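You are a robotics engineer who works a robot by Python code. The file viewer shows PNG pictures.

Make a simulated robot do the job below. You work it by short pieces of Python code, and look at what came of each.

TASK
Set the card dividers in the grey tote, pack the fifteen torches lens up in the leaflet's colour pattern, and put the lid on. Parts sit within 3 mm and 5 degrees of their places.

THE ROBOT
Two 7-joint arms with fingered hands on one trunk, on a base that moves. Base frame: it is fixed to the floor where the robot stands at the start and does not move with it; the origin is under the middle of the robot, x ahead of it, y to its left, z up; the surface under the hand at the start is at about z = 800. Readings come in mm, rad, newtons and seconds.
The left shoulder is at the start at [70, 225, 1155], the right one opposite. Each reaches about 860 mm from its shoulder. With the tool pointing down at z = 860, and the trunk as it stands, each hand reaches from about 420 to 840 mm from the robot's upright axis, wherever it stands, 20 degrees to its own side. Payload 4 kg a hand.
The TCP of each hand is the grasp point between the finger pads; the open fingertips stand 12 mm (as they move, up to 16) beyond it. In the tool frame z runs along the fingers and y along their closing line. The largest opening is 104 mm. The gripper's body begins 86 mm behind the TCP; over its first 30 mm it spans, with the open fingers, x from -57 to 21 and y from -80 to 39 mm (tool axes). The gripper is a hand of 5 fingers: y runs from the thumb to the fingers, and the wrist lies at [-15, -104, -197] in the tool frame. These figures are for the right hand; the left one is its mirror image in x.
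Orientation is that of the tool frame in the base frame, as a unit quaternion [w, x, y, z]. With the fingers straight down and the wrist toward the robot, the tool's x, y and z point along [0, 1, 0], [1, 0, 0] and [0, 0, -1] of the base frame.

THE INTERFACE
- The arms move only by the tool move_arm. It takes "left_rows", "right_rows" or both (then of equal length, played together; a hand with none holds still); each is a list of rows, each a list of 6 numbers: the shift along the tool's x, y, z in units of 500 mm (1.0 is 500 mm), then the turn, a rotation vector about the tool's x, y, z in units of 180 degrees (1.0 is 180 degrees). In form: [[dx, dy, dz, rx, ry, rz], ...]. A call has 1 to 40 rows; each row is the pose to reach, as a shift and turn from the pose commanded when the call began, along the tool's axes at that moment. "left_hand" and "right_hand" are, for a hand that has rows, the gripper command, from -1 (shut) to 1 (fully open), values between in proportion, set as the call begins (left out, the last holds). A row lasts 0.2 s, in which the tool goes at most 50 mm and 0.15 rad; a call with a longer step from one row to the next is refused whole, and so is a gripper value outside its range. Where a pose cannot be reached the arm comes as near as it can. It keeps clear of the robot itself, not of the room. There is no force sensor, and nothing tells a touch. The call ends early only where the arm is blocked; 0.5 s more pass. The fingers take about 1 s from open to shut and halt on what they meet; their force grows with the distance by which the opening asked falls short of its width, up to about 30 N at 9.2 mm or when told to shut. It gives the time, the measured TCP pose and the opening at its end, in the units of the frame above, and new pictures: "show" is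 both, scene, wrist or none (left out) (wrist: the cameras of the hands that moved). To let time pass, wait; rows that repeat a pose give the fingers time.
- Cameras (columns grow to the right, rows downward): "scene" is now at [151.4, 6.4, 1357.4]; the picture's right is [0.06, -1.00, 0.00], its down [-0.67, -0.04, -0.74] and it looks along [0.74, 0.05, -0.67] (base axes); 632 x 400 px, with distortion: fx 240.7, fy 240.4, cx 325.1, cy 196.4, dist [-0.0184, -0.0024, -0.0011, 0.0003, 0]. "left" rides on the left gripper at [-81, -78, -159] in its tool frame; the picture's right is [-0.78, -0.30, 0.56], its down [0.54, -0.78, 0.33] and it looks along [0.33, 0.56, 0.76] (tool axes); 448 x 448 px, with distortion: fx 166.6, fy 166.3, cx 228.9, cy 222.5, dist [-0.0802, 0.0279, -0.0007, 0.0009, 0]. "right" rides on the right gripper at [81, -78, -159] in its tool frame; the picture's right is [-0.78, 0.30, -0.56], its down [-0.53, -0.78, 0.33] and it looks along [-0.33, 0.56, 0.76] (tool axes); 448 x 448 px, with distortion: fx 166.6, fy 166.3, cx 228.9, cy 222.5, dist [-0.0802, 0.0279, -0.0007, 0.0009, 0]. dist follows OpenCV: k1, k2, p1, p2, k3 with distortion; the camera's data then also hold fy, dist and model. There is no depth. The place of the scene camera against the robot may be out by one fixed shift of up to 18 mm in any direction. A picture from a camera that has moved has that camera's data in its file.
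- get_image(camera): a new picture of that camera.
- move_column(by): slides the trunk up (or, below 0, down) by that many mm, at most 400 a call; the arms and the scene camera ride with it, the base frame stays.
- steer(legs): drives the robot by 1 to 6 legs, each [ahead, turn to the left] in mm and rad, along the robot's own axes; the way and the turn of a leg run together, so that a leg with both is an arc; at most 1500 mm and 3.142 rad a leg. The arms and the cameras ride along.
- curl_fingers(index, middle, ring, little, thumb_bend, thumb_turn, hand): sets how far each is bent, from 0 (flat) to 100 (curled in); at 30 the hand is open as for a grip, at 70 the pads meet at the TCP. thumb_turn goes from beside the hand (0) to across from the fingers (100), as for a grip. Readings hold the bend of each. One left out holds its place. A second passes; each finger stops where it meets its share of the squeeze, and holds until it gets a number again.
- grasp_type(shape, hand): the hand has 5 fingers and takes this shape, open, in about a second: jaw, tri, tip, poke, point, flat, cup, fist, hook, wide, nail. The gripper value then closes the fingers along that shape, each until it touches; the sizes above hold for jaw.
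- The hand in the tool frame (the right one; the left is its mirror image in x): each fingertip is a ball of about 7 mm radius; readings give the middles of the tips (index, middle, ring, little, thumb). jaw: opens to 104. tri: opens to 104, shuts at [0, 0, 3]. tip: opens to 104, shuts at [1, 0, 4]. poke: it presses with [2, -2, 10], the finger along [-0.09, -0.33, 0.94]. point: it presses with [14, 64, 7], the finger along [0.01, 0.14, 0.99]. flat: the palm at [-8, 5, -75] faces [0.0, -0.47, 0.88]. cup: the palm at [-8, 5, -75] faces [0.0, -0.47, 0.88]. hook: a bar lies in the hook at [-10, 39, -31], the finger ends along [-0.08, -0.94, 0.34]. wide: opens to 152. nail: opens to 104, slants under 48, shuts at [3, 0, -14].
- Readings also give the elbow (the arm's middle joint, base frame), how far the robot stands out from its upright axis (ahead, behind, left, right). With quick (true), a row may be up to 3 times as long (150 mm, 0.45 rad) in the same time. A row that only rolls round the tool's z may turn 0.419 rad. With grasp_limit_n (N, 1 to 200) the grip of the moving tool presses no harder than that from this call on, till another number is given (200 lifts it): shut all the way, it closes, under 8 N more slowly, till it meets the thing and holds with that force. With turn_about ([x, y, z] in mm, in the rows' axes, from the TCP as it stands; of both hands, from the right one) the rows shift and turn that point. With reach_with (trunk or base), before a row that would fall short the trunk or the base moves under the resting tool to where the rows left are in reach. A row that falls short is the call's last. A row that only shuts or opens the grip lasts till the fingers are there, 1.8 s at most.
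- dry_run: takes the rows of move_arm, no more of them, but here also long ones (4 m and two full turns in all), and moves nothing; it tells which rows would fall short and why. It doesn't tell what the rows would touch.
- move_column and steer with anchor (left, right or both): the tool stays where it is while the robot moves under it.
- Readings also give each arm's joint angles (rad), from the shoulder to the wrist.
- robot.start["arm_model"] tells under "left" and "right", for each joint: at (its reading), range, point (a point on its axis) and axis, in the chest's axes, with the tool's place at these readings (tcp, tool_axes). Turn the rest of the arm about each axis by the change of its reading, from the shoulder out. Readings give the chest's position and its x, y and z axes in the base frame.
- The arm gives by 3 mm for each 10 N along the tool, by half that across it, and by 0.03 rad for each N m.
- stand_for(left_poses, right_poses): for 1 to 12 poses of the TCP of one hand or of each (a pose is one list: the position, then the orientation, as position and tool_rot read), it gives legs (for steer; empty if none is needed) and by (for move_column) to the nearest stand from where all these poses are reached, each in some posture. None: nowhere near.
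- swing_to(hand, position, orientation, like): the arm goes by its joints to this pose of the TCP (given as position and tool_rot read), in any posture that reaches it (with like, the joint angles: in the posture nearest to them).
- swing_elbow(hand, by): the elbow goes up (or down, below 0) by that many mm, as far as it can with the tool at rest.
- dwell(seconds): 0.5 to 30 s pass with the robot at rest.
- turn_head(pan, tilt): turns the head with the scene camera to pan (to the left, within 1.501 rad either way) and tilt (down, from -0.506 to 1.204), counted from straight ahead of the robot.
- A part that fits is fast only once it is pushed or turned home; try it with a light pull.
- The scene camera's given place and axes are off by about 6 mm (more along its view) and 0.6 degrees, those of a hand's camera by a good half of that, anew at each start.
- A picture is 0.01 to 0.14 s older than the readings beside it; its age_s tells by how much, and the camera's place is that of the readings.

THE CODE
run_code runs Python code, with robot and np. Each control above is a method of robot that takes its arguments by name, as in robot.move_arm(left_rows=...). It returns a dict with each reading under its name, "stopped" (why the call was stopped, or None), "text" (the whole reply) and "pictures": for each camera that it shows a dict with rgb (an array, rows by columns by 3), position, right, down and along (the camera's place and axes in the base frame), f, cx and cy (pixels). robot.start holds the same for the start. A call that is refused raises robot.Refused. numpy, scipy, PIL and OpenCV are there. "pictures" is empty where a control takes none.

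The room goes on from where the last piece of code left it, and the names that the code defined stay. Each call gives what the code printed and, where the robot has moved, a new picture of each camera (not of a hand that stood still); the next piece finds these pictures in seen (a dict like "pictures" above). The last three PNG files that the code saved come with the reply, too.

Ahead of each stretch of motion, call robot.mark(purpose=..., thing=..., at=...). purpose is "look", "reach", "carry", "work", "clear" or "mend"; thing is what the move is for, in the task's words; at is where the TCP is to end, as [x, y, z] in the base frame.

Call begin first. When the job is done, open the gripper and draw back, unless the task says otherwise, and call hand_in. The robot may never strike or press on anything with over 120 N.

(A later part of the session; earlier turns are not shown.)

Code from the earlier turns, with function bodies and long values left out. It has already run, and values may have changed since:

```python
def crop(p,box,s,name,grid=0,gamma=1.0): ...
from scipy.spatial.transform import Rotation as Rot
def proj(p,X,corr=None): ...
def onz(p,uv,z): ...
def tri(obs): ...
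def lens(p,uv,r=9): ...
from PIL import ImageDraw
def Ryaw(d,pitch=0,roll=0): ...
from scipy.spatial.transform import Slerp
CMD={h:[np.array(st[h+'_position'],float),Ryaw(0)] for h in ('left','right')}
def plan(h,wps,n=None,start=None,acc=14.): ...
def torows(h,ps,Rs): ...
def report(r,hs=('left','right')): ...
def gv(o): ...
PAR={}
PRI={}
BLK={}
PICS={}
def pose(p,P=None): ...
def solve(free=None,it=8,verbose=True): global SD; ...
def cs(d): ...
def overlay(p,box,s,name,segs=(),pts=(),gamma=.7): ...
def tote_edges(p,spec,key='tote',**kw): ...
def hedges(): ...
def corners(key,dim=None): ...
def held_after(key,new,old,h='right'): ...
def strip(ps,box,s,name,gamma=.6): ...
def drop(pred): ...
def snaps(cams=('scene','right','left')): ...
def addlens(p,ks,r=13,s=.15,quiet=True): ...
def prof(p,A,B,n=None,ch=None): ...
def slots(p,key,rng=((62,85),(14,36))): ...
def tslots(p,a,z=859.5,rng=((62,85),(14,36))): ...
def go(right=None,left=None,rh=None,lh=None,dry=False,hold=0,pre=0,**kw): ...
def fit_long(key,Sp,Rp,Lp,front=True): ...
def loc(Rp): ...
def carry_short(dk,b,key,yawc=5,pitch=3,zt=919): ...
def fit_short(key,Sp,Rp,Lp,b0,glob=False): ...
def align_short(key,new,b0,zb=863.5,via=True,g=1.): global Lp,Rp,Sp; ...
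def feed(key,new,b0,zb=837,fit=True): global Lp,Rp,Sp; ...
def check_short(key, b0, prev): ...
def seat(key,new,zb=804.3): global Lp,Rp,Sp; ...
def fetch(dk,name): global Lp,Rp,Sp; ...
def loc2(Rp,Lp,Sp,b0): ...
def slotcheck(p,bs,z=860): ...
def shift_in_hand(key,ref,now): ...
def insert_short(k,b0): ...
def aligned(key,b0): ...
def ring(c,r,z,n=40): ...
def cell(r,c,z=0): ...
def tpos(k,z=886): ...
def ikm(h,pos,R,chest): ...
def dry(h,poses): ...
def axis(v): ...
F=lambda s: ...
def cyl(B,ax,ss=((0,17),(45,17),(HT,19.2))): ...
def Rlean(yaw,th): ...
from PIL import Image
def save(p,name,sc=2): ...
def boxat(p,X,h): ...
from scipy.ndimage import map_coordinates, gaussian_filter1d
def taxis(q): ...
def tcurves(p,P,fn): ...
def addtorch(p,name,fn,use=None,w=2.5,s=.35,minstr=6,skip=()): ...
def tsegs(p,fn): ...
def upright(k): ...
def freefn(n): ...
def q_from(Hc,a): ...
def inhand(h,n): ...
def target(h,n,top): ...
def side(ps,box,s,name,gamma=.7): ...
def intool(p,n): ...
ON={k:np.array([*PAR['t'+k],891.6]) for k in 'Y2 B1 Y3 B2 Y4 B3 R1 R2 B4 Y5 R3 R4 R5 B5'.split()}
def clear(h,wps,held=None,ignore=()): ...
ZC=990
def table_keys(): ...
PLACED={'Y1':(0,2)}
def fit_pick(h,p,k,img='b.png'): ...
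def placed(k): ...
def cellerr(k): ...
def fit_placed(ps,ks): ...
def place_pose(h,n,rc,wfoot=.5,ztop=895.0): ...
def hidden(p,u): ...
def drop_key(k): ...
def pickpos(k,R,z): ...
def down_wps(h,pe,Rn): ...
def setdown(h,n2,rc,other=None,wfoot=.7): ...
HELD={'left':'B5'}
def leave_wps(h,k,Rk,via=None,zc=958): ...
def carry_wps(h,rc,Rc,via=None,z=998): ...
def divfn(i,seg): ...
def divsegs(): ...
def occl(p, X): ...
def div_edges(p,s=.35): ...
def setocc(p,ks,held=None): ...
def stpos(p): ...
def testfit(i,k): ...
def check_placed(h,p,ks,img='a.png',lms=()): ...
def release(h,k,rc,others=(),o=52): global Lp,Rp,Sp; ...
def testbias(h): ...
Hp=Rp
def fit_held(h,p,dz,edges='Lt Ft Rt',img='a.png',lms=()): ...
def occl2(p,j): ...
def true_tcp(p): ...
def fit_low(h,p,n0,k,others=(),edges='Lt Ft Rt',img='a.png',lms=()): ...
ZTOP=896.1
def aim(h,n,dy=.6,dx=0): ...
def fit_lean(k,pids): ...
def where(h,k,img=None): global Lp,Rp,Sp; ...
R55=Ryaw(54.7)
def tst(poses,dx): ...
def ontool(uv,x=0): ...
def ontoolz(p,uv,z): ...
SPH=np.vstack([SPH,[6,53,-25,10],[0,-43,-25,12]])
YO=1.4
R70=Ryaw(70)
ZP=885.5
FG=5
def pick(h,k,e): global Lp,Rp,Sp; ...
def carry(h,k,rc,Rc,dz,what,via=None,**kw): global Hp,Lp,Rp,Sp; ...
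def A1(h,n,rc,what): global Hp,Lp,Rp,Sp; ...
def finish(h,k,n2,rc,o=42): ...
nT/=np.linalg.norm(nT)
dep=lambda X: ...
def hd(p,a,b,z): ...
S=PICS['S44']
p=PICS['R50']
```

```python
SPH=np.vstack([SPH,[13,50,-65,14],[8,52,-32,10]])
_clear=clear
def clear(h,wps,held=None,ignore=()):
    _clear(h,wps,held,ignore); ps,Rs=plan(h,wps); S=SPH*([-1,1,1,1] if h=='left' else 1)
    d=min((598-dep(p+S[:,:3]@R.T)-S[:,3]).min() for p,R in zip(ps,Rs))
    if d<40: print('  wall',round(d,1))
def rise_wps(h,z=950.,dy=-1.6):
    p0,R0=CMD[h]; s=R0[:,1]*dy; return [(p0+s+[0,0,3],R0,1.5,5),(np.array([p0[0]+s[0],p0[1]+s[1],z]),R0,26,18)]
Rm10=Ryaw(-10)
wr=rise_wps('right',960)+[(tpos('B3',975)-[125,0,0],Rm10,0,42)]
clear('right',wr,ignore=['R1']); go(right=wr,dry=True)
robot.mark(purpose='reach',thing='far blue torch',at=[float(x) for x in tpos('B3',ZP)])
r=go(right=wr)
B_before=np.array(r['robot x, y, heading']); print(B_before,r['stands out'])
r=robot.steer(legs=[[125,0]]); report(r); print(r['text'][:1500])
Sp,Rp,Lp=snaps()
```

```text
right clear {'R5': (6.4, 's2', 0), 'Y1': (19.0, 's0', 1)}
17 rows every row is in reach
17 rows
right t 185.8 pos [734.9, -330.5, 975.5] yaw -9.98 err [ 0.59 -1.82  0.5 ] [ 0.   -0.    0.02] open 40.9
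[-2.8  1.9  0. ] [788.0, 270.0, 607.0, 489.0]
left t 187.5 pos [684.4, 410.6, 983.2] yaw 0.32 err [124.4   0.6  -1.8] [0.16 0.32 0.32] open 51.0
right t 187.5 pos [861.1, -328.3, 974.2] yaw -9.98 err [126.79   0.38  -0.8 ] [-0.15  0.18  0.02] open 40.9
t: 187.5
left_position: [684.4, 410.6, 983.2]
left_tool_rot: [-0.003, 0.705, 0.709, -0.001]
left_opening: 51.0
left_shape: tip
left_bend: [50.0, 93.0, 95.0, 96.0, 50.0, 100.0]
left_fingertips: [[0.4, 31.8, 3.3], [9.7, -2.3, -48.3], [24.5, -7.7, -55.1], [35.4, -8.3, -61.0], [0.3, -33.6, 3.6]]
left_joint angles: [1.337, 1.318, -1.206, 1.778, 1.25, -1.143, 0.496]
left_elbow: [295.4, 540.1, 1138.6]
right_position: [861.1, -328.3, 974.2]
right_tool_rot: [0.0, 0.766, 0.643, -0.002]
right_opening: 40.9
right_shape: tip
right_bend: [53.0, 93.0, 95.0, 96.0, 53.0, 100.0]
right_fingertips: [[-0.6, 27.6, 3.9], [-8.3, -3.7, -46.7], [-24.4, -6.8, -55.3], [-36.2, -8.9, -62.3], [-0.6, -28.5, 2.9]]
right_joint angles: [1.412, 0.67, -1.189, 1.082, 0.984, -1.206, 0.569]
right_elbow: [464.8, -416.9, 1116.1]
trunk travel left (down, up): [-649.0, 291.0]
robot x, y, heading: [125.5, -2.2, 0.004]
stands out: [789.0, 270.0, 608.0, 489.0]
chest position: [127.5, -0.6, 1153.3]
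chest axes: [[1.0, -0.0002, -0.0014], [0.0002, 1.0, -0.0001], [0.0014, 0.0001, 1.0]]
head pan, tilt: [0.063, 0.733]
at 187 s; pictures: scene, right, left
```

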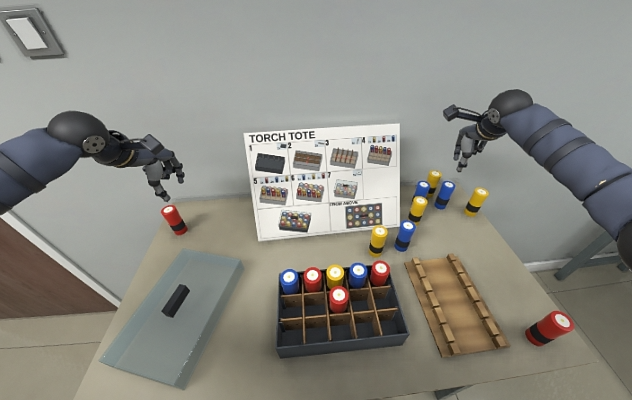

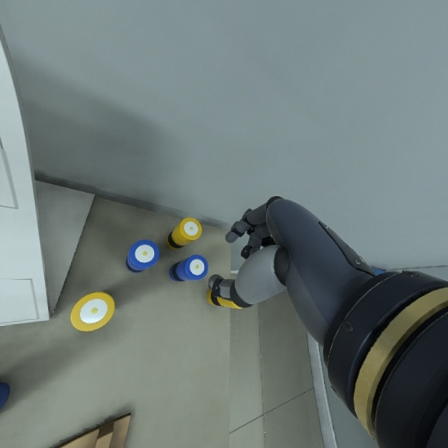

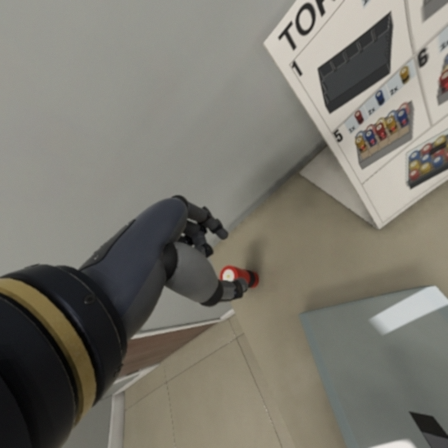

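```python
for h in CMD: CMD[h][0]=CMD[h][0]+[125.5,0,0]
PRI['p_'+Sp['id']][1][:]=[3,3,3,.004,.004,.004]
addlens(Sp,['Y2','B1','Y3','B2','Y4','B3','Y5','R3','R4'],r=8,quiet=False); solve(free=['p_'+Sp['id']],verbose=False)
tote_edges(Sp,'Ft Fb Lt Rt',t0=.1,t1=.9,nb=8); solve(free=['p_'+Sp['id']],verbose=True); print(PAR['p_'+Sp['id']][:3],PAR['p_'+Sp['id']][3:]*1e3)
def scene_check(p):
    o={}
    for k in PLACED:
        g_=proj(p,cell(*PLACED[k],896.6)); q=lens(p,g_,9)
        o[k]=None if q is None else np.round((cs(PAR['tote'][2]).T@(onz(p,q,896.6)-cell(*PLACED[k])))[:2],1).tolist()
    print(o)
scene_check(Sp); print({k:cellerr(k).tolist() for k in PLACED})
e=fit_pick('right',Rp,'B3')
overlay(Sp,(265,245,420,370),7,'a.png',divsegs()+sum([ring(cell(*PLACED[j]),11.7,896.6) for j in PLACED],[]));
```

```text
S80 Y2 [379.52 230.46] [0.07 0.15]
S80 B1 [407.64 225.01] [0.06 0.16]
S80 Y3 [420.07 200.07] [0.06 0.11]
S80 B2 [423.4  184.13] [ 0.02 -0.08]
S80 Y4 [435.02 172.76] [0.02 0.17]
S80 B3 [448.56 184.36] [-0.02 -0.11]
S80 Y5 [481.34 190.98] [-0.01  0.24]
S80 R3 [562.02 320.38] [-0.04 -0.18]
S80 R4 [167.49 209.33] [ 0.21 -0.1 ]
cost 33 n 46
  big ('S80', 'teLt') [-1.97 -0.07  0.12 -0.15  0.21 -0.02  0.16  0.22]
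[-1.08 -0.69 -0.23] [-0.75  0.98 -0.08]
{'Y1': [-0.2, 1.1], 'R5': [-2.2, 0.7], 'B4': [-0.0, -0.2], 'B5': [-1.7, 1.1], 'R2': [0.1, -0.4], 'R1': [-1.2, 0.1]}
{'Y1': [-0.0, 1.2], 'R5': [-1.8, 0.5], 'B4': [0.3, 0.2], 'B5': [-1.5, 0.6], 'R2': [0.8, -0.2], 'R1': [-1.2, 0.2]}
B3 at [ 859.92 -328.86] true tcp-cmd [ 1.95  1.06 -2.61] rot [-0.26  0.04  0.  ] torch-tcp [-1.84 -1.25] seen ['Y3:', 'B2:', 'Y4:', 'B3:']
at 187 s; pictures: b.png, a.png
```

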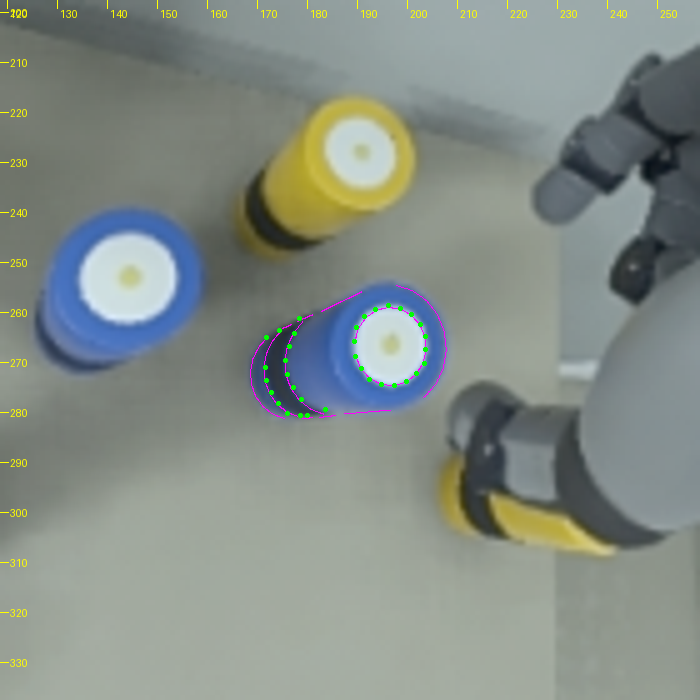

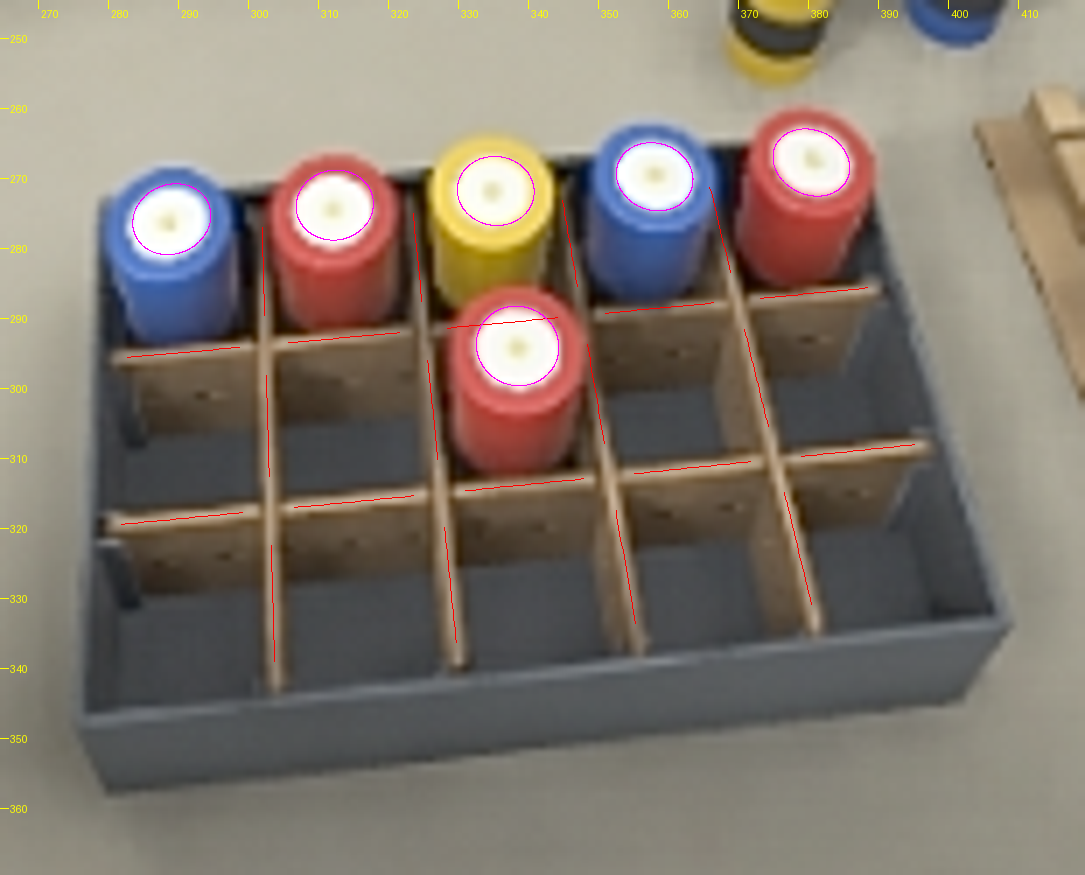

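```python
for h in CMD: CMD[h][0]=CMD[h][0]+[1,0,0]
e=e-[1,0,0]
Rk=Ryaw(-16); w=[(pickpos('B3',Rk,925),Rk,0,18)]
clear('right',w+[(pickpos('B3',Rk,ZP),Rk,0,13)],ignore=['B3'])
for Rc in (R70,Ryaw(65),R55):
    print(dry('right',[(tpos('B3',925),Rk),(tpos('B3',884),Rk),(tpos('B3',1000),Rk),(np.array([700,-230,1000.]),Ryaw(25)),(cell(1,4,993),Rc),(cell(1,4,940),Rc),(cell(1,4,888),Rc)])[0])
```

```text
right clear {'Y4': (10.9, 's2', 6)}
every row is in reach
every row is in reach
every row is in reach
at 187 s; pictures: scene
```

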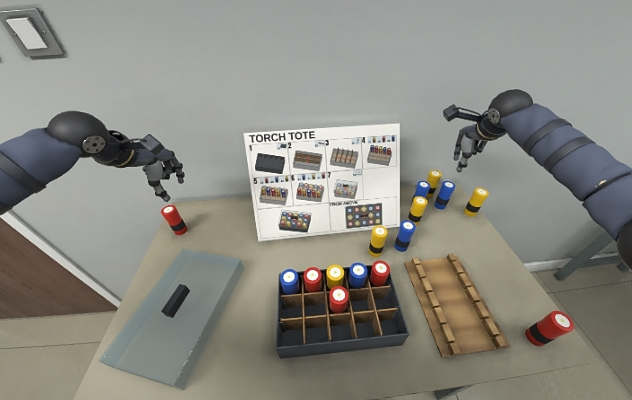

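```python
def pick(h,k,e,Rk=None,o=None):
    global Sp,Rp,Lp
    Rk=CMD[h][1] if Rk is None else Rk; pk=pickpos(k,Rk,ZP)-.6*e
    w=([(pk+[0,0,40],Rk,10,20)] if CMD[h][0][2]>945 else [])+[(pk,Rk,0,13)]; clear(h,w,ignore=[k])
    r=go(**{h:w},**({} if o is None else {h[0]+'h':gv(o)}))
    p=snaps((h,))[0]; e2=fit_pick(h,p,k,img=None); tp,Rt_=true_tcp(p)
    off=Rt_.T@(tpos(k,891.6)-tp); print('torch in tool',off); c=np.array([off[0]-.1,off[1]+YO,0])
    if np.abs(c).max()>5: overlay(p,boxat(p,tpos(k,860),55),6,'b.png',tsegs(p,upright(k))); raise RuntimeError('off')
    if np.linalg.norm(c)<.8: c*=0
    pn=pk+Rk@c; rows=torows(h,[pn],[Rk])*2
    r=robot.move_arm(**{h+'_rows':rows,h+'_hand':-1},grasp_limit_n=FG); CMD[h]=[pn,Rk]; report(r,[h])
    if r[h+'_opening']>36: r=robot.move_arm(**{h+'_rows':[[0.]*6]}); report(r,[h])
    p=snaps((h,))[0]; uv=lens(p,(229,257) if h=='right' else (224,255),17); print('held',uv,ontoolz(p,uv,off[2]),r[h+'_fingertips'][0],r[h+'_fingertips'][4])
    overlay(p,boxat(p,tpos(k,860),55),5,'b.png',tsegs(p,upright(k)))
    assert 30<r[h+'_opening']<36.5
    HELD[h]=k; return -off[2]
YO=1.8
def carry_wps(h,rc,Rc,via=None,z=1000):
    p0,R0=CMD[h]; w=[(np.array([p0[0],p0[1],z+2.]),R0,24,24)]
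    if via is not None: w.append((np.array(via,float),Slerp([0,1],Rot.from_matrix([R0,Rc]))(.5).as_matrix(),80,42))
    return w+[(cell(*rc,ZC+5),Rc,0,40)]
dz=pick('right','B3',e,Rk,50)
w=carry_wps('right',(1,4),R70,via=(700,-250,1002)); clear('right',w,held='B3')
```

```text
right clear {'Y4': (11.8, 's2', 6)}
7 rows
right t 189.3 pos [861.0, -331.0, 885.7] yaw -15.69 err [-0.08 -1.   -1.37] [-0.23  0.11  0.31] open 48.5
B3 at [ 860.11 -328.89] true tcp-cmd [-0.66  0.51 -1.97] rot [-0.22 -0.07  0.27] torch-tcp [-0.31  0.6 ] seen ['Y3:', 'B2:', 'Y4:', 'B3:']
torch in tool [ 0.47 -0.44 -6.51]
right t 190.2 pos [861.2, -331.4, 885.8] yaw -15.69 err [-1.29 -1.39 -1.27] [-0.23  0.11  0.31] open 32.7
held [227.15 256.88] [ 0.78 -1.81 -6.51] [0.5, 22.6, 5.0] [0.3, -27.1, 3.1]
right clear {'Y4': (11.6, 's2', 0), 'R2': (14.1, 'torch', 17), 'B1': (27.3, 'torch', 12)}
at 190 s; pictures: scene, right, b.png
```

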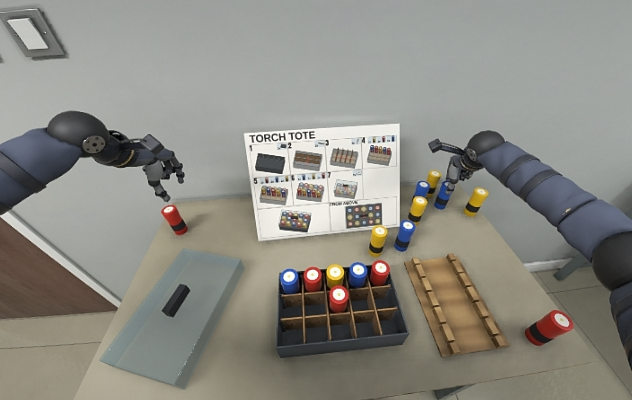

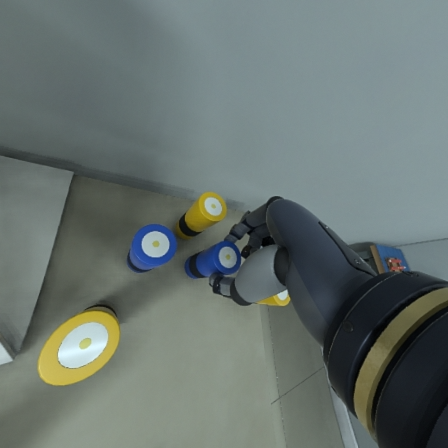

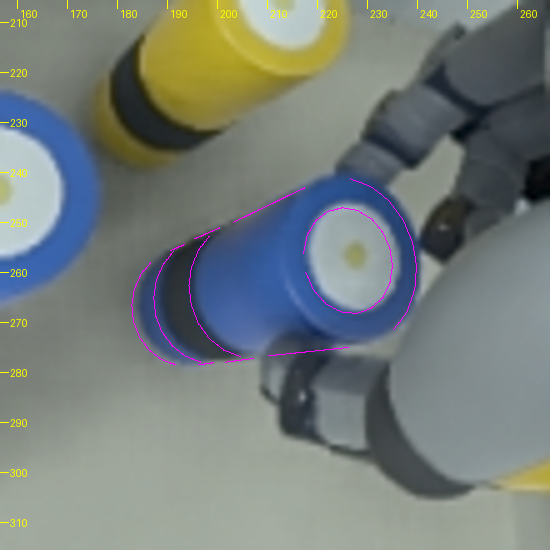

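```python
n=carry('right','B3',(1,4),R70,dz,'blue torch, middle row',via=(700,-250,1002))
assert np.abs(PAR[n][3:]).max()<3 and np.sqrt(np.mean(BLK[(Hp['id'],'ih:')][0](PAR)**2))<.6
n2=A1('right',n,(1,4),'')
```

```text
right clear {'Y4': (11.6, 's2', 0), 'R2': (13.9, 'torch', 17), 'B1': (27.1, 'torch', 12)}
19 rows every row is in reach
19 rows
right t 194.4 pos [507.5, -97.7, 992.3] yaw 70.19 err [ 1.72  0.81 -2.7 ] [-0.36 -0.05  0.19] open 31.1
[395.8, -485.0, 1106.2]
ih23 lens [227.26 256.66] top-cmd [0.4  0.94 3.75] tilt [-0.63 -1.26] foot-cmd [  2.4   -0.06 -87.63] tcp-cmd [ 1.19  1.76 -2.73] rms 0.427289957247206
7 rows
right t 196.3 pos [504.5, -102.7, 897.4] yaw 70.19 err [-0.2  -1.62  0.05] [-0.36  0.09  0.19] open 31.1
ih24 top-cell [ -1.64  -2.75 903.77] tilt [-0.    0.15] foot-cell [ -1.89  -2.75 812.37] slip [-0.02 -0.1   0.04] p [-0.64 -0.56 -0.94]
at 196 s; pictures: scene, right, a.png
```

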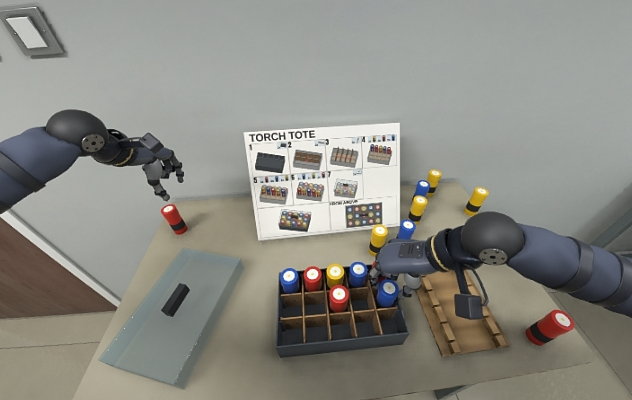

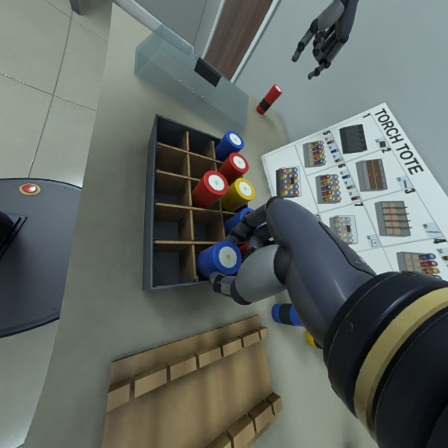

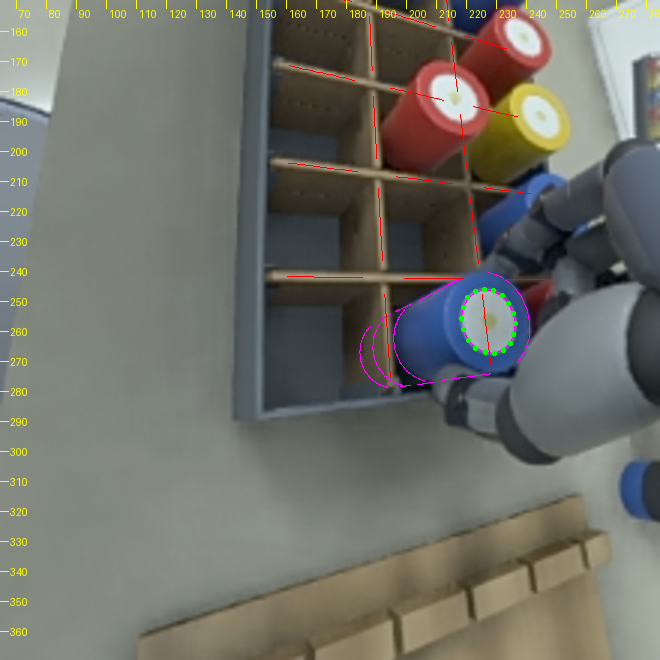

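```python
def A1(h,n,rc,what=''):
    global Sp,Rp,Lp,Hp
    pe,Rn=target(h,n,cell(*rc,ZTOP+5)); pe=pe+.7*(true_tcp(Hp)[0]-CMD[h][0]-[.3,.6,0])
    r=go(**{h:down_wps(h,pe,Rn)}); H0=Hp
    Sp,Rp,Lp=snaps(); Hp=Rp if h=='right' else Lp
    return fit_low(h,Hp,(H0,n),rc)
finish('right','B3',n2,(1,4));
```

```text
right t 197.1 pos [506.3, -98.7, 889.0] yaw 70.19 err [-0.22 -0.37 -0.68] [-0.36  0.09  0.19] open 32.2
moved [ 1.81  2.75 -7.67]
B3 lens [227.77 256.7 ] cell error [0.8 0.1] tcp-cmd [-0.44 -0.54  0.04]
right t 199.1 pos [505.9, -99.9, 888.9] yaw 70.19 err [-0.62 -1.57 -0.78] [-0.36  0.09  0.19] open 41.9
[0.2, 28.7, 4.5] [0.5, -29.6, 2.7]
B3 lens [227.65 256.56] cell error [0.5 0.2] tcp-cmd [-0.29 -0.54 -0.46]
at 199 s; pictures: scene, right, a.png
```

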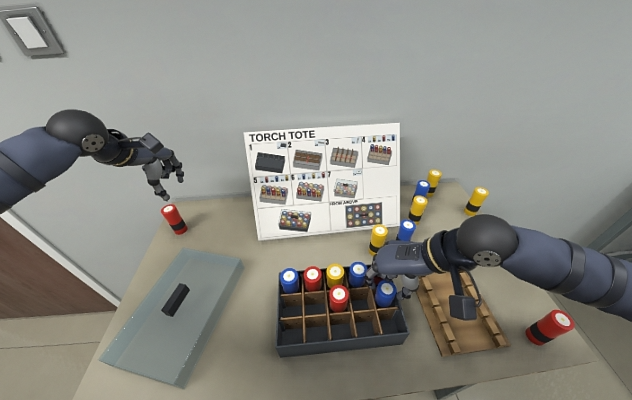

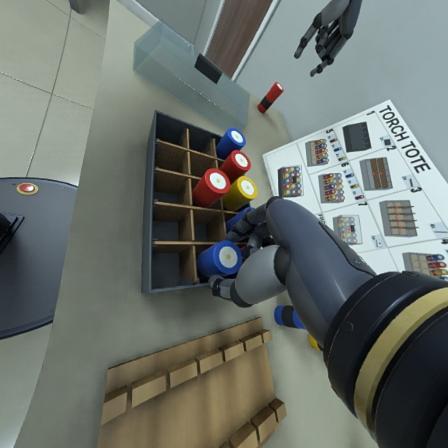

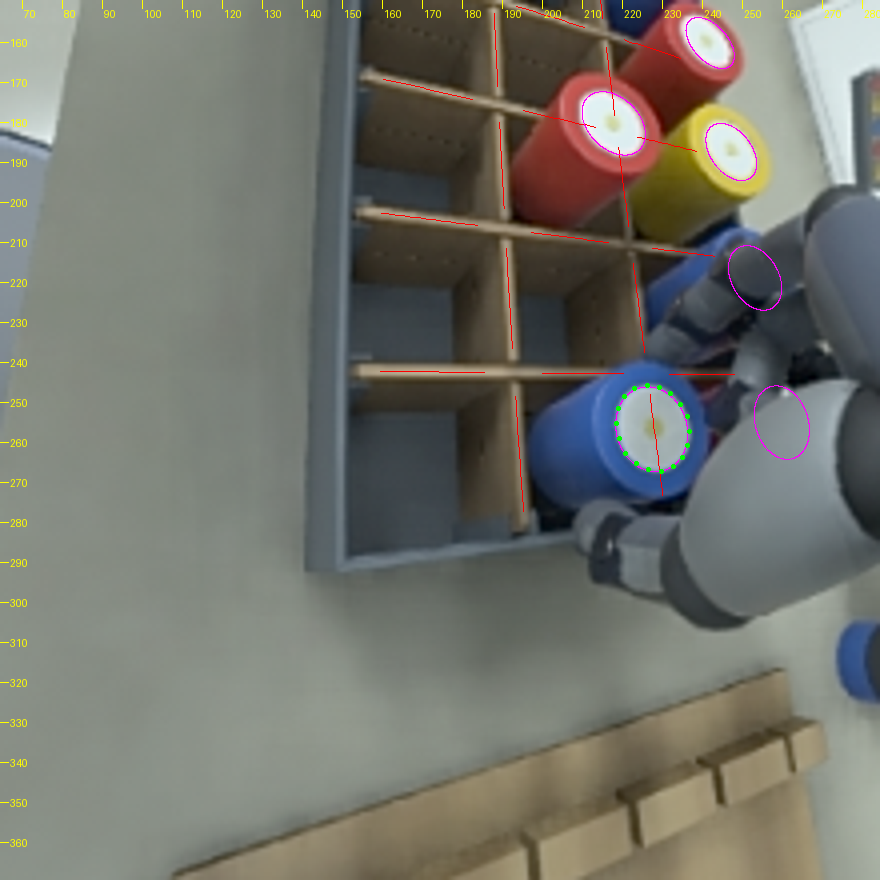

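```python
def to_hover(h,k,Rk,what,via=None,run=True,zc=962,**kw):
    global Sp,Rp,Lp
    p0,R0=CMD[h]; w=rise_wps(h,955)
    if via is not None: w.append((np.array(via,float),Slerp([0,1],Rot.from_matrix([R0,Rk]))(.55).as_matrix(),80,42))
    w+=[(pickpos(k,Rk,zc),Rk,28,40),(pickpos(k,Rk,925),Rk,0,16)]
    last=[j for j in PLACED if np.linalg.norm(ON[j][:2]-p0[:2])<8]
    clear(h,w+[(pickpos(k,Rk,ZP),Rk,0,13)],ignore=last+[k]); r=go(**{h:w},dry=True); assert r['text'].startswith('every row')
    t=dry(h,[(pickpos(k,Rk,925),Rk),(pickpos(k,Rk,ZP-1),Rk),(pickpos(k,Rk,1002),Rk)])[0]; print(t[:200]); assert t.startswith('every row')
    if not run: return
    robot.mark(purpose='reach',thing=what,at=[float(x) for x in tpos(k,ZP)])
    r=go(**{h:w},**kw); Sp,Rp,Lp=snaps(); e=fit_pick(h,Rp if h=='right' else Lp,k)
    PRI['p_'+Sp['id']][1][:]=[2,2,2,.003,.003,.003]
    addlens(Sp,[j for j in table_keys() if j not in HELD.values()],r=8); tote_edges(Sp,'Ft Fb Lt Rt',t0=.1,t1=.9,nb=8); solve(free=['p_'+Sp['id']],verbose=False); scene_check(Sp)
    return e
e=to_hover('right','B2',Ryaw(15),'blue torch',via=(690,-200,968))
```

```text
right clear {'B4': (3.3, 's2', 0), 'R2': (17.3, 's0', 0), 'Y3': (22.4, 's7', 18), 'R1': (29.9, 's13', 0)}
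16 rows every row is in reach
every row is in reach
16 rows
right t 203.0 pos [856.2, -252.9, 923.0] yaw 14.86 err [-0.69 -1.52 -2.  ] [-0.18  0.14 -0.14] open 42.1
B2 at [ 855.78 -252.03] true tcp-cmd [ 0.27 -0.3  -3.69] rot [-0.17  0.2  -0.1 ] torch-tcp [-1.37 -0.35] seen ['Y3:', 'B2:']
{'Y1': [-0.1, 0.9], 'R5': [-2.1, 0.6], 'B4': [-0.0, -0.3], 'B5': [-1.7, 0.9], 'R2': [0.1, -0.5], 'R1': [-1.1, -0.0], 'B3': [-0.2, 0.4]}
at 203 s; pictures: scene, right, b.png
```

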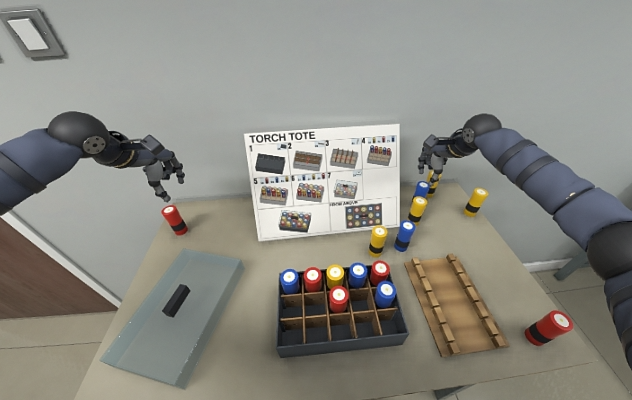

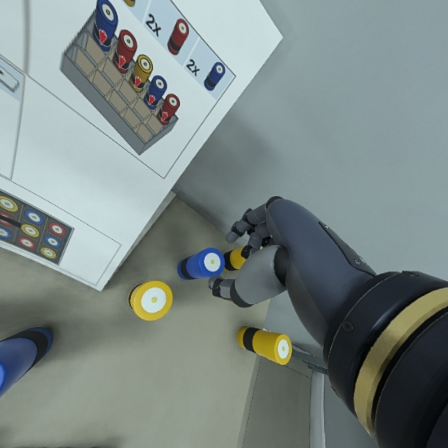

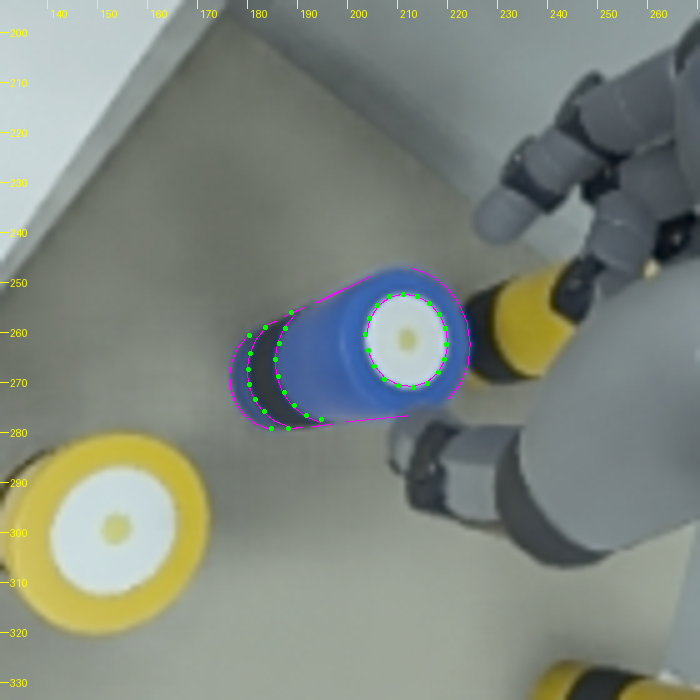

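```python
def okfit(n): return np.abs(PAR[n][3:]).max()<3 and np.sqrt(np.mean(BLK[(Hp['id'],'ih:')][0](PAR)**2))<.65
dz=pick('right','B2',e,o=51)
R57=Ryaw(56.5)
n=carry('right','B2',(1,1),R57,dz,'blue torch, middle row',via=(660,-150,1004)); assert okfit(n)
pe,Rn=target('right',n,cell(1,1,ZTOP)); SPH0=SPH.copy()
def closed_clear(h,pe,Rn,k,o=34):
    global SPH
    SPH=SPH0.copy(); d=(50-o)/2; SPH[[0,2,13,16],1]-=d*np.array([1,.95,.75,.6]); SPH[[1,7,14],1]+=d*np.array([1,.9,.6])
    clear(h,[(pe,Rn,0,20)],ignore=[k]); SPH=SPH0.copy()
closed_clear('right',pe,Rn,'B2'); closed_clear('right',pe,Rn,'B2',41)
```

```text
right clear {'Y3': (22.8, 's7', 3)}
4 rows
right t 204.1 pos [857.9, -253.1, 887.0] yaw 14.79 err [ 0.54 -1.72 -0.71] [-0.18  0.14 -0.21] open 49.6
B2 at [ 855.81 -252.03] true tcp-cmd [ 0.34  0.24 -2.95] rot [-0.21  0.28 -0.21] torch-tcp [-1.89 -0.89] seen ['Y3:', 'B2:']
torch in tool [-0.39 -2.09 -6.82]
right t 205.8 pos [857.8, -253.1, 887.1] yaw 14.79 err [ 0.44 -1.72 -0.61] [-0.18  0.14 -0.21] open 32.4
held [228.05 257.61] [-0.41 -2.16 -6.82] [-0.4, 22.6, 3.6] [0.0, -26.0, 2.7]
right clear {'R1': (14.0, 'torch', 17), 'R5': (14.8, 'torch', 17), 'Y1': (15.1, 'torch', 16), 'B4': (16.0, 'torch', 15), 'R2': (18.6, 'torch', 13), 'Y3': (22.9, 's7', 0), 'Y2': (25.6, 'torch', 11), 'B1': (26.6, 'torch', 10)}
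19 rows every row is in reach
19 rows
right t 210.0 pos [479.9, 45.5, 992.7] yaw 56.39 err [-1.53 -0.71 -2.3 ] [-0.25 -0.04 -0.11] open 33.9
[503.3, -337.0, 1104.5]
ih25 lens [228.59 257.3 ] top-cmd [ 0.6  -1.2   4.02] tilt [-0.05  0.35] foot-cmd [  0.03  -1.27 -87.38] tcp-cmd [ 0.13  0.39 -2.85] rms 0.41416065606706354
right clear {'R1': (6.4, 's7', 6), 'B5': (7.1, 's2', 6), 'R5': (12.3, 's0', 5)}
right clear {'B5': (3.9, 's2', 6), 'R1': (6.3, 's7', 6), 'R5': (11.6, 's0', 5)}
at 210 s; pictures: scene, right, b.png, a.png
```

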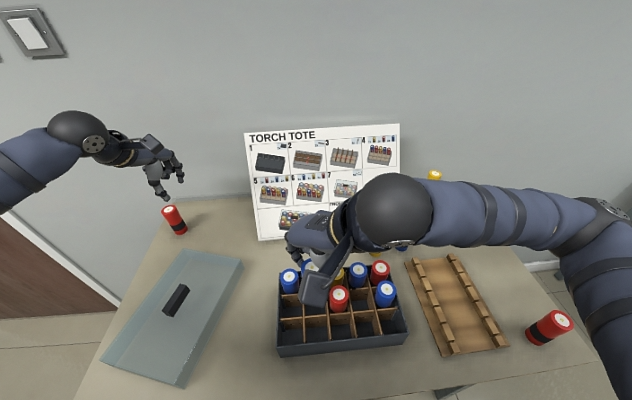

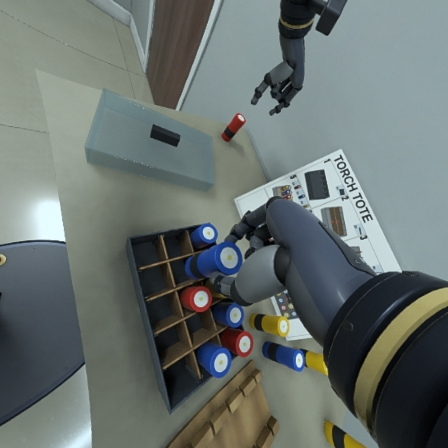

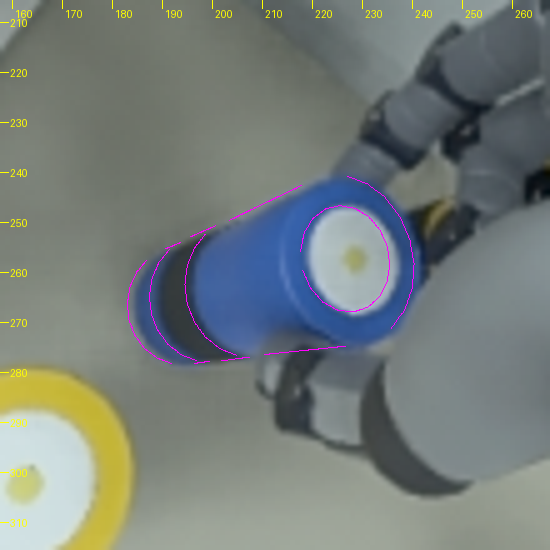

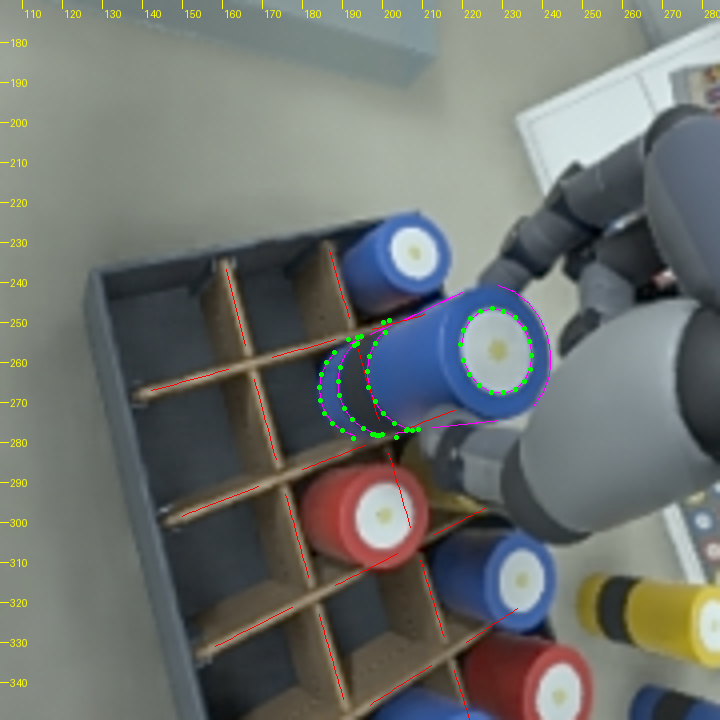

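```python
n2=A1('right',n,(1,1))
finish('right','B2',n2,(1,1),o=41.5);
```

```text
7 rows
right t 211.8 pos [479.4, 44.8, 892.6] yaw 56.39 err [-0.36 -0.96 -2.48] [-0.41  0.13 -0.11] open 33.9
ih26 top-cell [  0.21  -1.44 899.79] tilt [-0.32  0.17] foot-cell [ -0.06  -1.94 808.4 ] slip [-0.05  0.02  0.  ] p [-0.99 -0.79  0.61]
right t 212.5 pos [479.9, 46.7, 890.5] yaw 56.39 err [ 0.17 -0.85 -0.89] [-0.56  0.06 -0.11] open 34.4
moved [-0.02  1.79 -3.69]
B2 lens [228.24 257.76] cell error [-0.8  0.1] tcp-cmd [-0.34 -0.79 -1.03]
right t 214.5 pos [479.6, 46.9, 890.0] yaw 56.39 err [-0.13 -0.65 -1.39] [-0.41  0.13 -0.11] open 40.6
[-0.3, 27.0, 4.2] [0.0, -29.6, 3.2]
B2 lens [228.68 257.75] cell error [-0.8  0.1] tcp-cmd [-0.31 -0.65 -1.97]
at 214 s; pictures: scene, right, a.png
```

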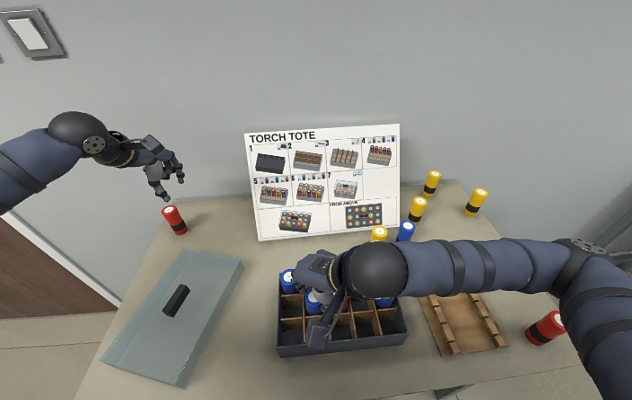

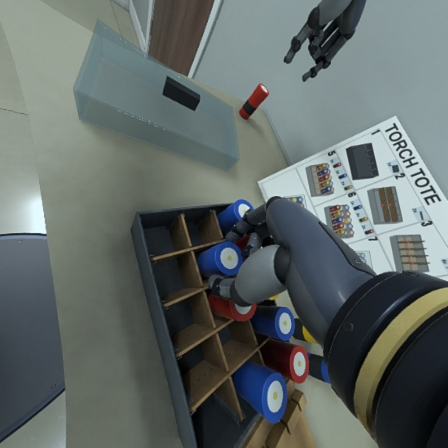

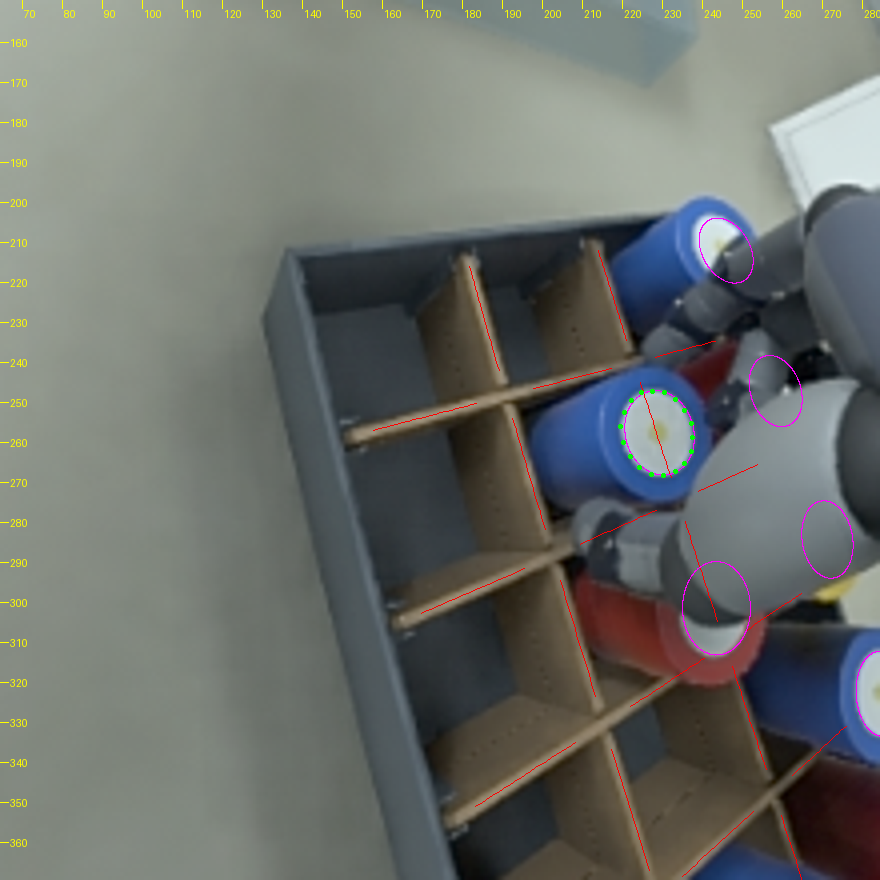

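```python
for yw in (-4,-14,-22,-30):
    print(yw)
    try: to_hover('right','Y4',Ryaw(yw),'yellow torch',via=(700,-190,975),run=False)
    except AssertionError: pass
```

```text
-4
right clear {'B5': (-0.5, 's2', 0), 'R1': (7.4, 's7', 0), 'R5': (12.4, 's0', 0)}
  wall 5.4
20 rows every row is in reach
every row is in reach
-14
right clear {'B5': (-0.4, 's2', 0), 'R1': (7.4, 's7', 0), 'R5': (12.4, 's0', 0), 'leaf': (25.0, 's12', 22)}
  wall 6.2
20 rows every row is in reach
every row is in reach
-22
right clear {'B5': (-0.5, 's2', 0), 'R1': (7.4, 's7', 0), 'R5': (12.4, 's0', 0), 'leaf': (14.5, 's12', 23)}
  wall 8.1
21 rows every row is in reach
every row is in reach
-30
right clear {'B5': (-0.5, 's2', 0), 'R1': (7.4, 's7', 0), 'leaf': (7.9, 's12', 23), 'R5': (12.4, 's0', 0)}
  wall 10.9
21 rows every row is in reach
every row is in reach
at 214 s; pictures: scene
```

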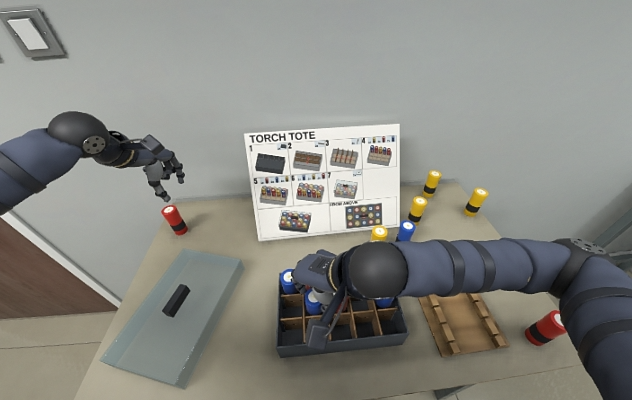

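```python
uT=np.array([-nT[1],nT[0],0]); W0=np.array([328,0,800.])
import matplotlib; matplotlib.use('Agg'); import matplotlib.pyplot as plt
fig,axs=plt.subplots(1,1,figsize=(11,5))
for i,s0,s1 in (('R50',-290,-240),('R51',-290,-250),('R80',-350,-290),('R81',-350,-290),('R83',-300,-280),('R53',-350,-300)):
    if i not in PICS: continue
    p=PICS[i]; t,_=pose(p); ds=np.arange(560,630,.5)
    X=W0+ds[:,None,None]*nT+np.linspace(s0,s1,25)[None,:,None]*uT; U=proj(p,X)
    if U.min()<0 or U.max()>447: continue
    pr=map_coordinates(p['rgb'].astype(float).mean(2),[U[...,1],U[...,0]],order=3).mean(1)
    axs.plot(ds,pr,label='%s dep %.0f z %.0f'%(i,dep(t),t[2]))
axs.legend(); axs.grid(); fig.savefig('a.png',dpi=90)
```

```text
Traceback (most recent call last):
  File "code119", line 2, in <module>
    import matplotlib; matplotlib.use('Agg'); import matplotlib.pyplot as plt
    ^^^^^^^^^^^^^^^^^
ModuleNotFoundError: No module named 'matplotlib'
at 214 s; pictures: none, as the robot has not moved
```

```python
rows=[];lab=[]
for i in ('R50','R51','R58','R80','R81','R87','R88'):
    if i not in PICS: continue
    p=PICS[i]; t,_=pose(p); ds=np.arange(550,640,.1)
    X=W0+ds[None,:,None]*nT+np.linspace(-480,-240,130)[:,None,None]*uT; U=proj(p,X)
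    im=np.stack([map_coordinates(p['rgb'][...,c].astype(float),[U[...,1],U[...,0]],order=1) for c in range(3)],-1)
    rows.append(np.clip((im-60)*2.2,0,255)); lab.append('%s dep %.0f z %.0f'%(i,dep(t),t[2]))
im=Image.fromarray(np.vstack(rows).astype(np.uint8)); d_=ImageDraw.Draw(im)
for j,l in enumerate(lab): d_.text((2,j*130+20),l,fill=(255,255,0))
for x in range(560,640,10): d_.line([((x-550)*10,0),((x-550)*10,im.height)],fill=(255,0,255) if x==600 else (90,0,90)); d_.text(((x-550)*10+2,2),str(x),fill=(255,255,0))
im.save('a.png')
```

```text
at 214 s; pictures: a.png
```

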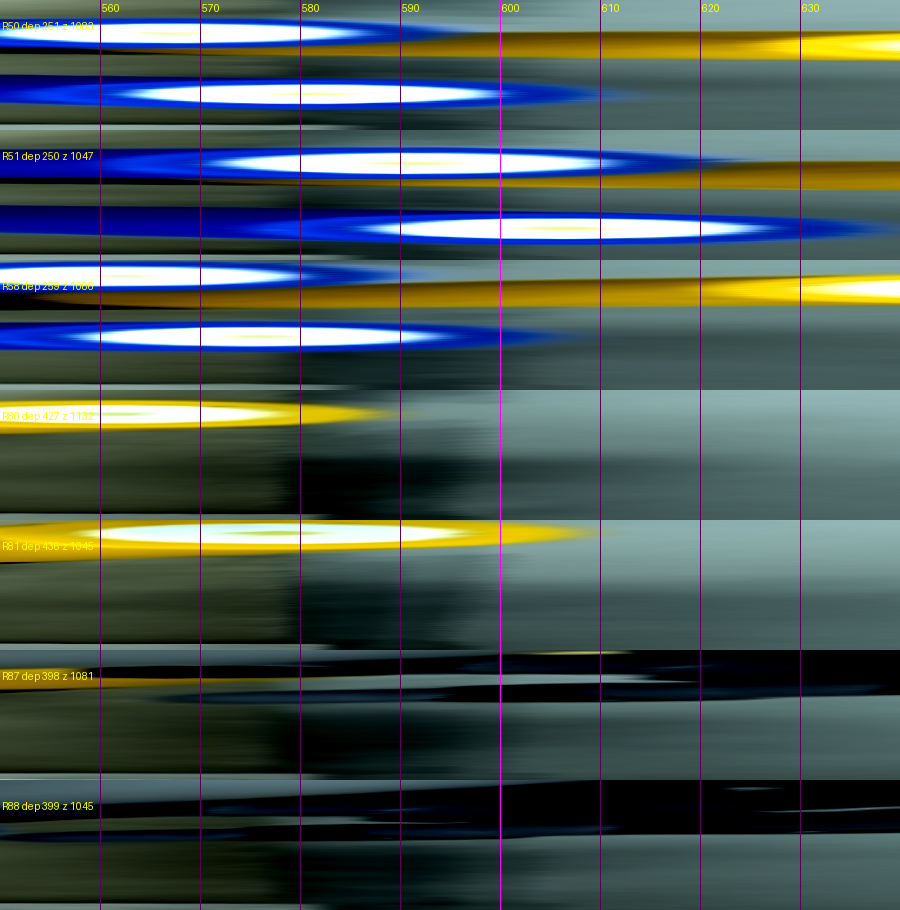

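```python
e=to_hover('right','Y4',Ryaw(-14),'yellow torch',via=(700,-200,975))
```

```text
right clear {'B5': (-0.4, 's2', 0), 'R1': (7.4, 's7', 0), 'R5': (12.4, 's0', 0), 'leaf': (25.0, 's12', 22)}
  wall 6.2
21 rows every row is in reach
every row is in reach
21 rows
right t 219.1 pos [919.4, -302.5, 925.0] yaw -13.97 err [0.78 0.69 0.  ] [-0.34 -0.12  0.03] open 40.2
Y4 at [ 916.17 -302.6 ] true tcp-cmd [ 1.05  0.91 -1.72] rot [-0.23 -0.11  0.04] torch-tcp [-3.51 -0.31] seen ['Y3:', 'Y4:']
{'Y1': [0.0, 1.1], 'R5': [-1.9, 0.7], 'B4': [0.0, -0.2], 'B5': [-1.5, 1.1], 'R2': [0.2, -0.4], 'R1': [-1.1, 0.1], 'B3': [-0.0, 0.5], 'B2': [-0.6, 0.3]}
at 219 s; pictures: scene, right, b.png
```

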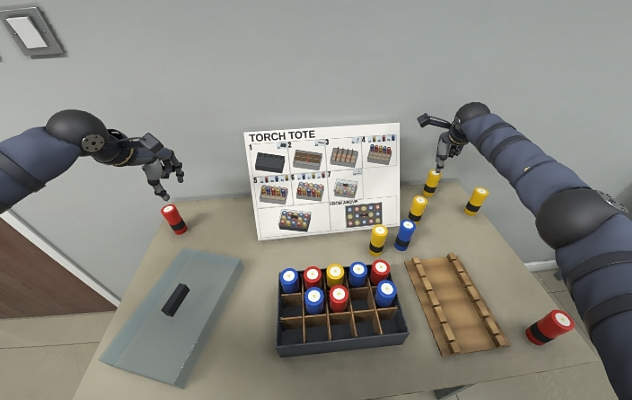

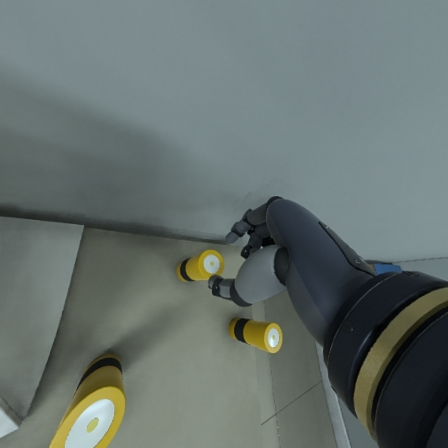

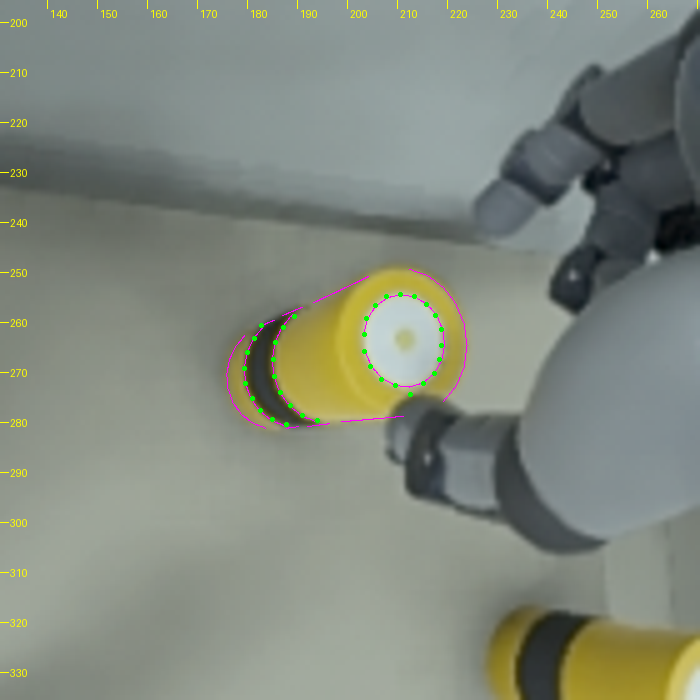

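```python
dz=pick('right','Y4',e*[1.4,1,1],o=49)
n=carry('right','Y4',(1,3),R55,dz,'yellow torch, middle row',via=(740,-260,1004)); assert okfit(n)
pe,Rn=target('right',n,cell(1,3,ZTOP))
closed_clear('right',pe,Rn,'Y4'); closed_clear('right',pe,Rn,'Y4',41)
```

```text
right clear {'leaf': (26.3, 's12', 3)}
  wall 6.6
4 rows
right t 220.3 pos [917.5, -304.4, 885.9] yaw -13.81 err [ 0.47 -0.82 -0.63] [-0.34 -0.12  0.19] open 46.1
Y4 at [ 916.17 -302.59] true tcp-cmd [-0.01  0.38 -0.5 ] rot [-0.31 -0.06  0.15] torch-tcp [-0.85  0.6 ] seen ['Y4:']
torch in tool [ 0.36 -0.96 -5.58]
right t 221.8 pos [918.3, -303.7, 885.9] yaw -13.81 err [ 0.39 -0.17 -0.63] [-0.34 -0.12  0.19] open 33.2
held [227.46 256.34] [ 0.15 -0.63 -5.58] [0.5, 23.1, 4.0] [0.1, -24.8, 3.2]
right clear {'B3': (14.0, 'torch', 18), 'B4': (14.0, 'torch', 18), 'R2': (14.4, 'torch', 17), 'R1': (17.2, 'torch', 19), 'B1': (24.0, 'torch', 13), 'leaf': (26.3, 's12', 0), 'Y3': (26.8, 'torch', 9)}
  wall 7.0
20 rows every row is in reach
20 rows
right t 226.3 pos [496.4, -51.6, 994.2] yaw 54.62 err [-1.56 -1.17 -0.8 ] [ 0.07 -0.14 -0.08] open 32.9
[441.0, -440.5, 1099.3]
ih27 lens [227.42 255.89] top-cmd [-0.71  0.56  3.42] tilt [-0.54 -0.7 ] foot-cmd [  0.41  -0.31 -87.96] tcp-cmd [-0.89  0.47 -2.03] rms 0.3358160060666028
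right clear {'B3': (5.4, 's7', 6), 'R1': (6.0, 's2', 6), 'Y1': (7.5, 's2', 6), 'B4': (10.0, 's0', 6)}
right clear {'Y1': (4.2, 's2', 6), 'B3': (5.4, 's7', 6), 'R1': (6.2, 's2', 6), 'B4': (9.1, 's0', 6)}
at 226 s; pictures: scene, right, b.png, a.png
```

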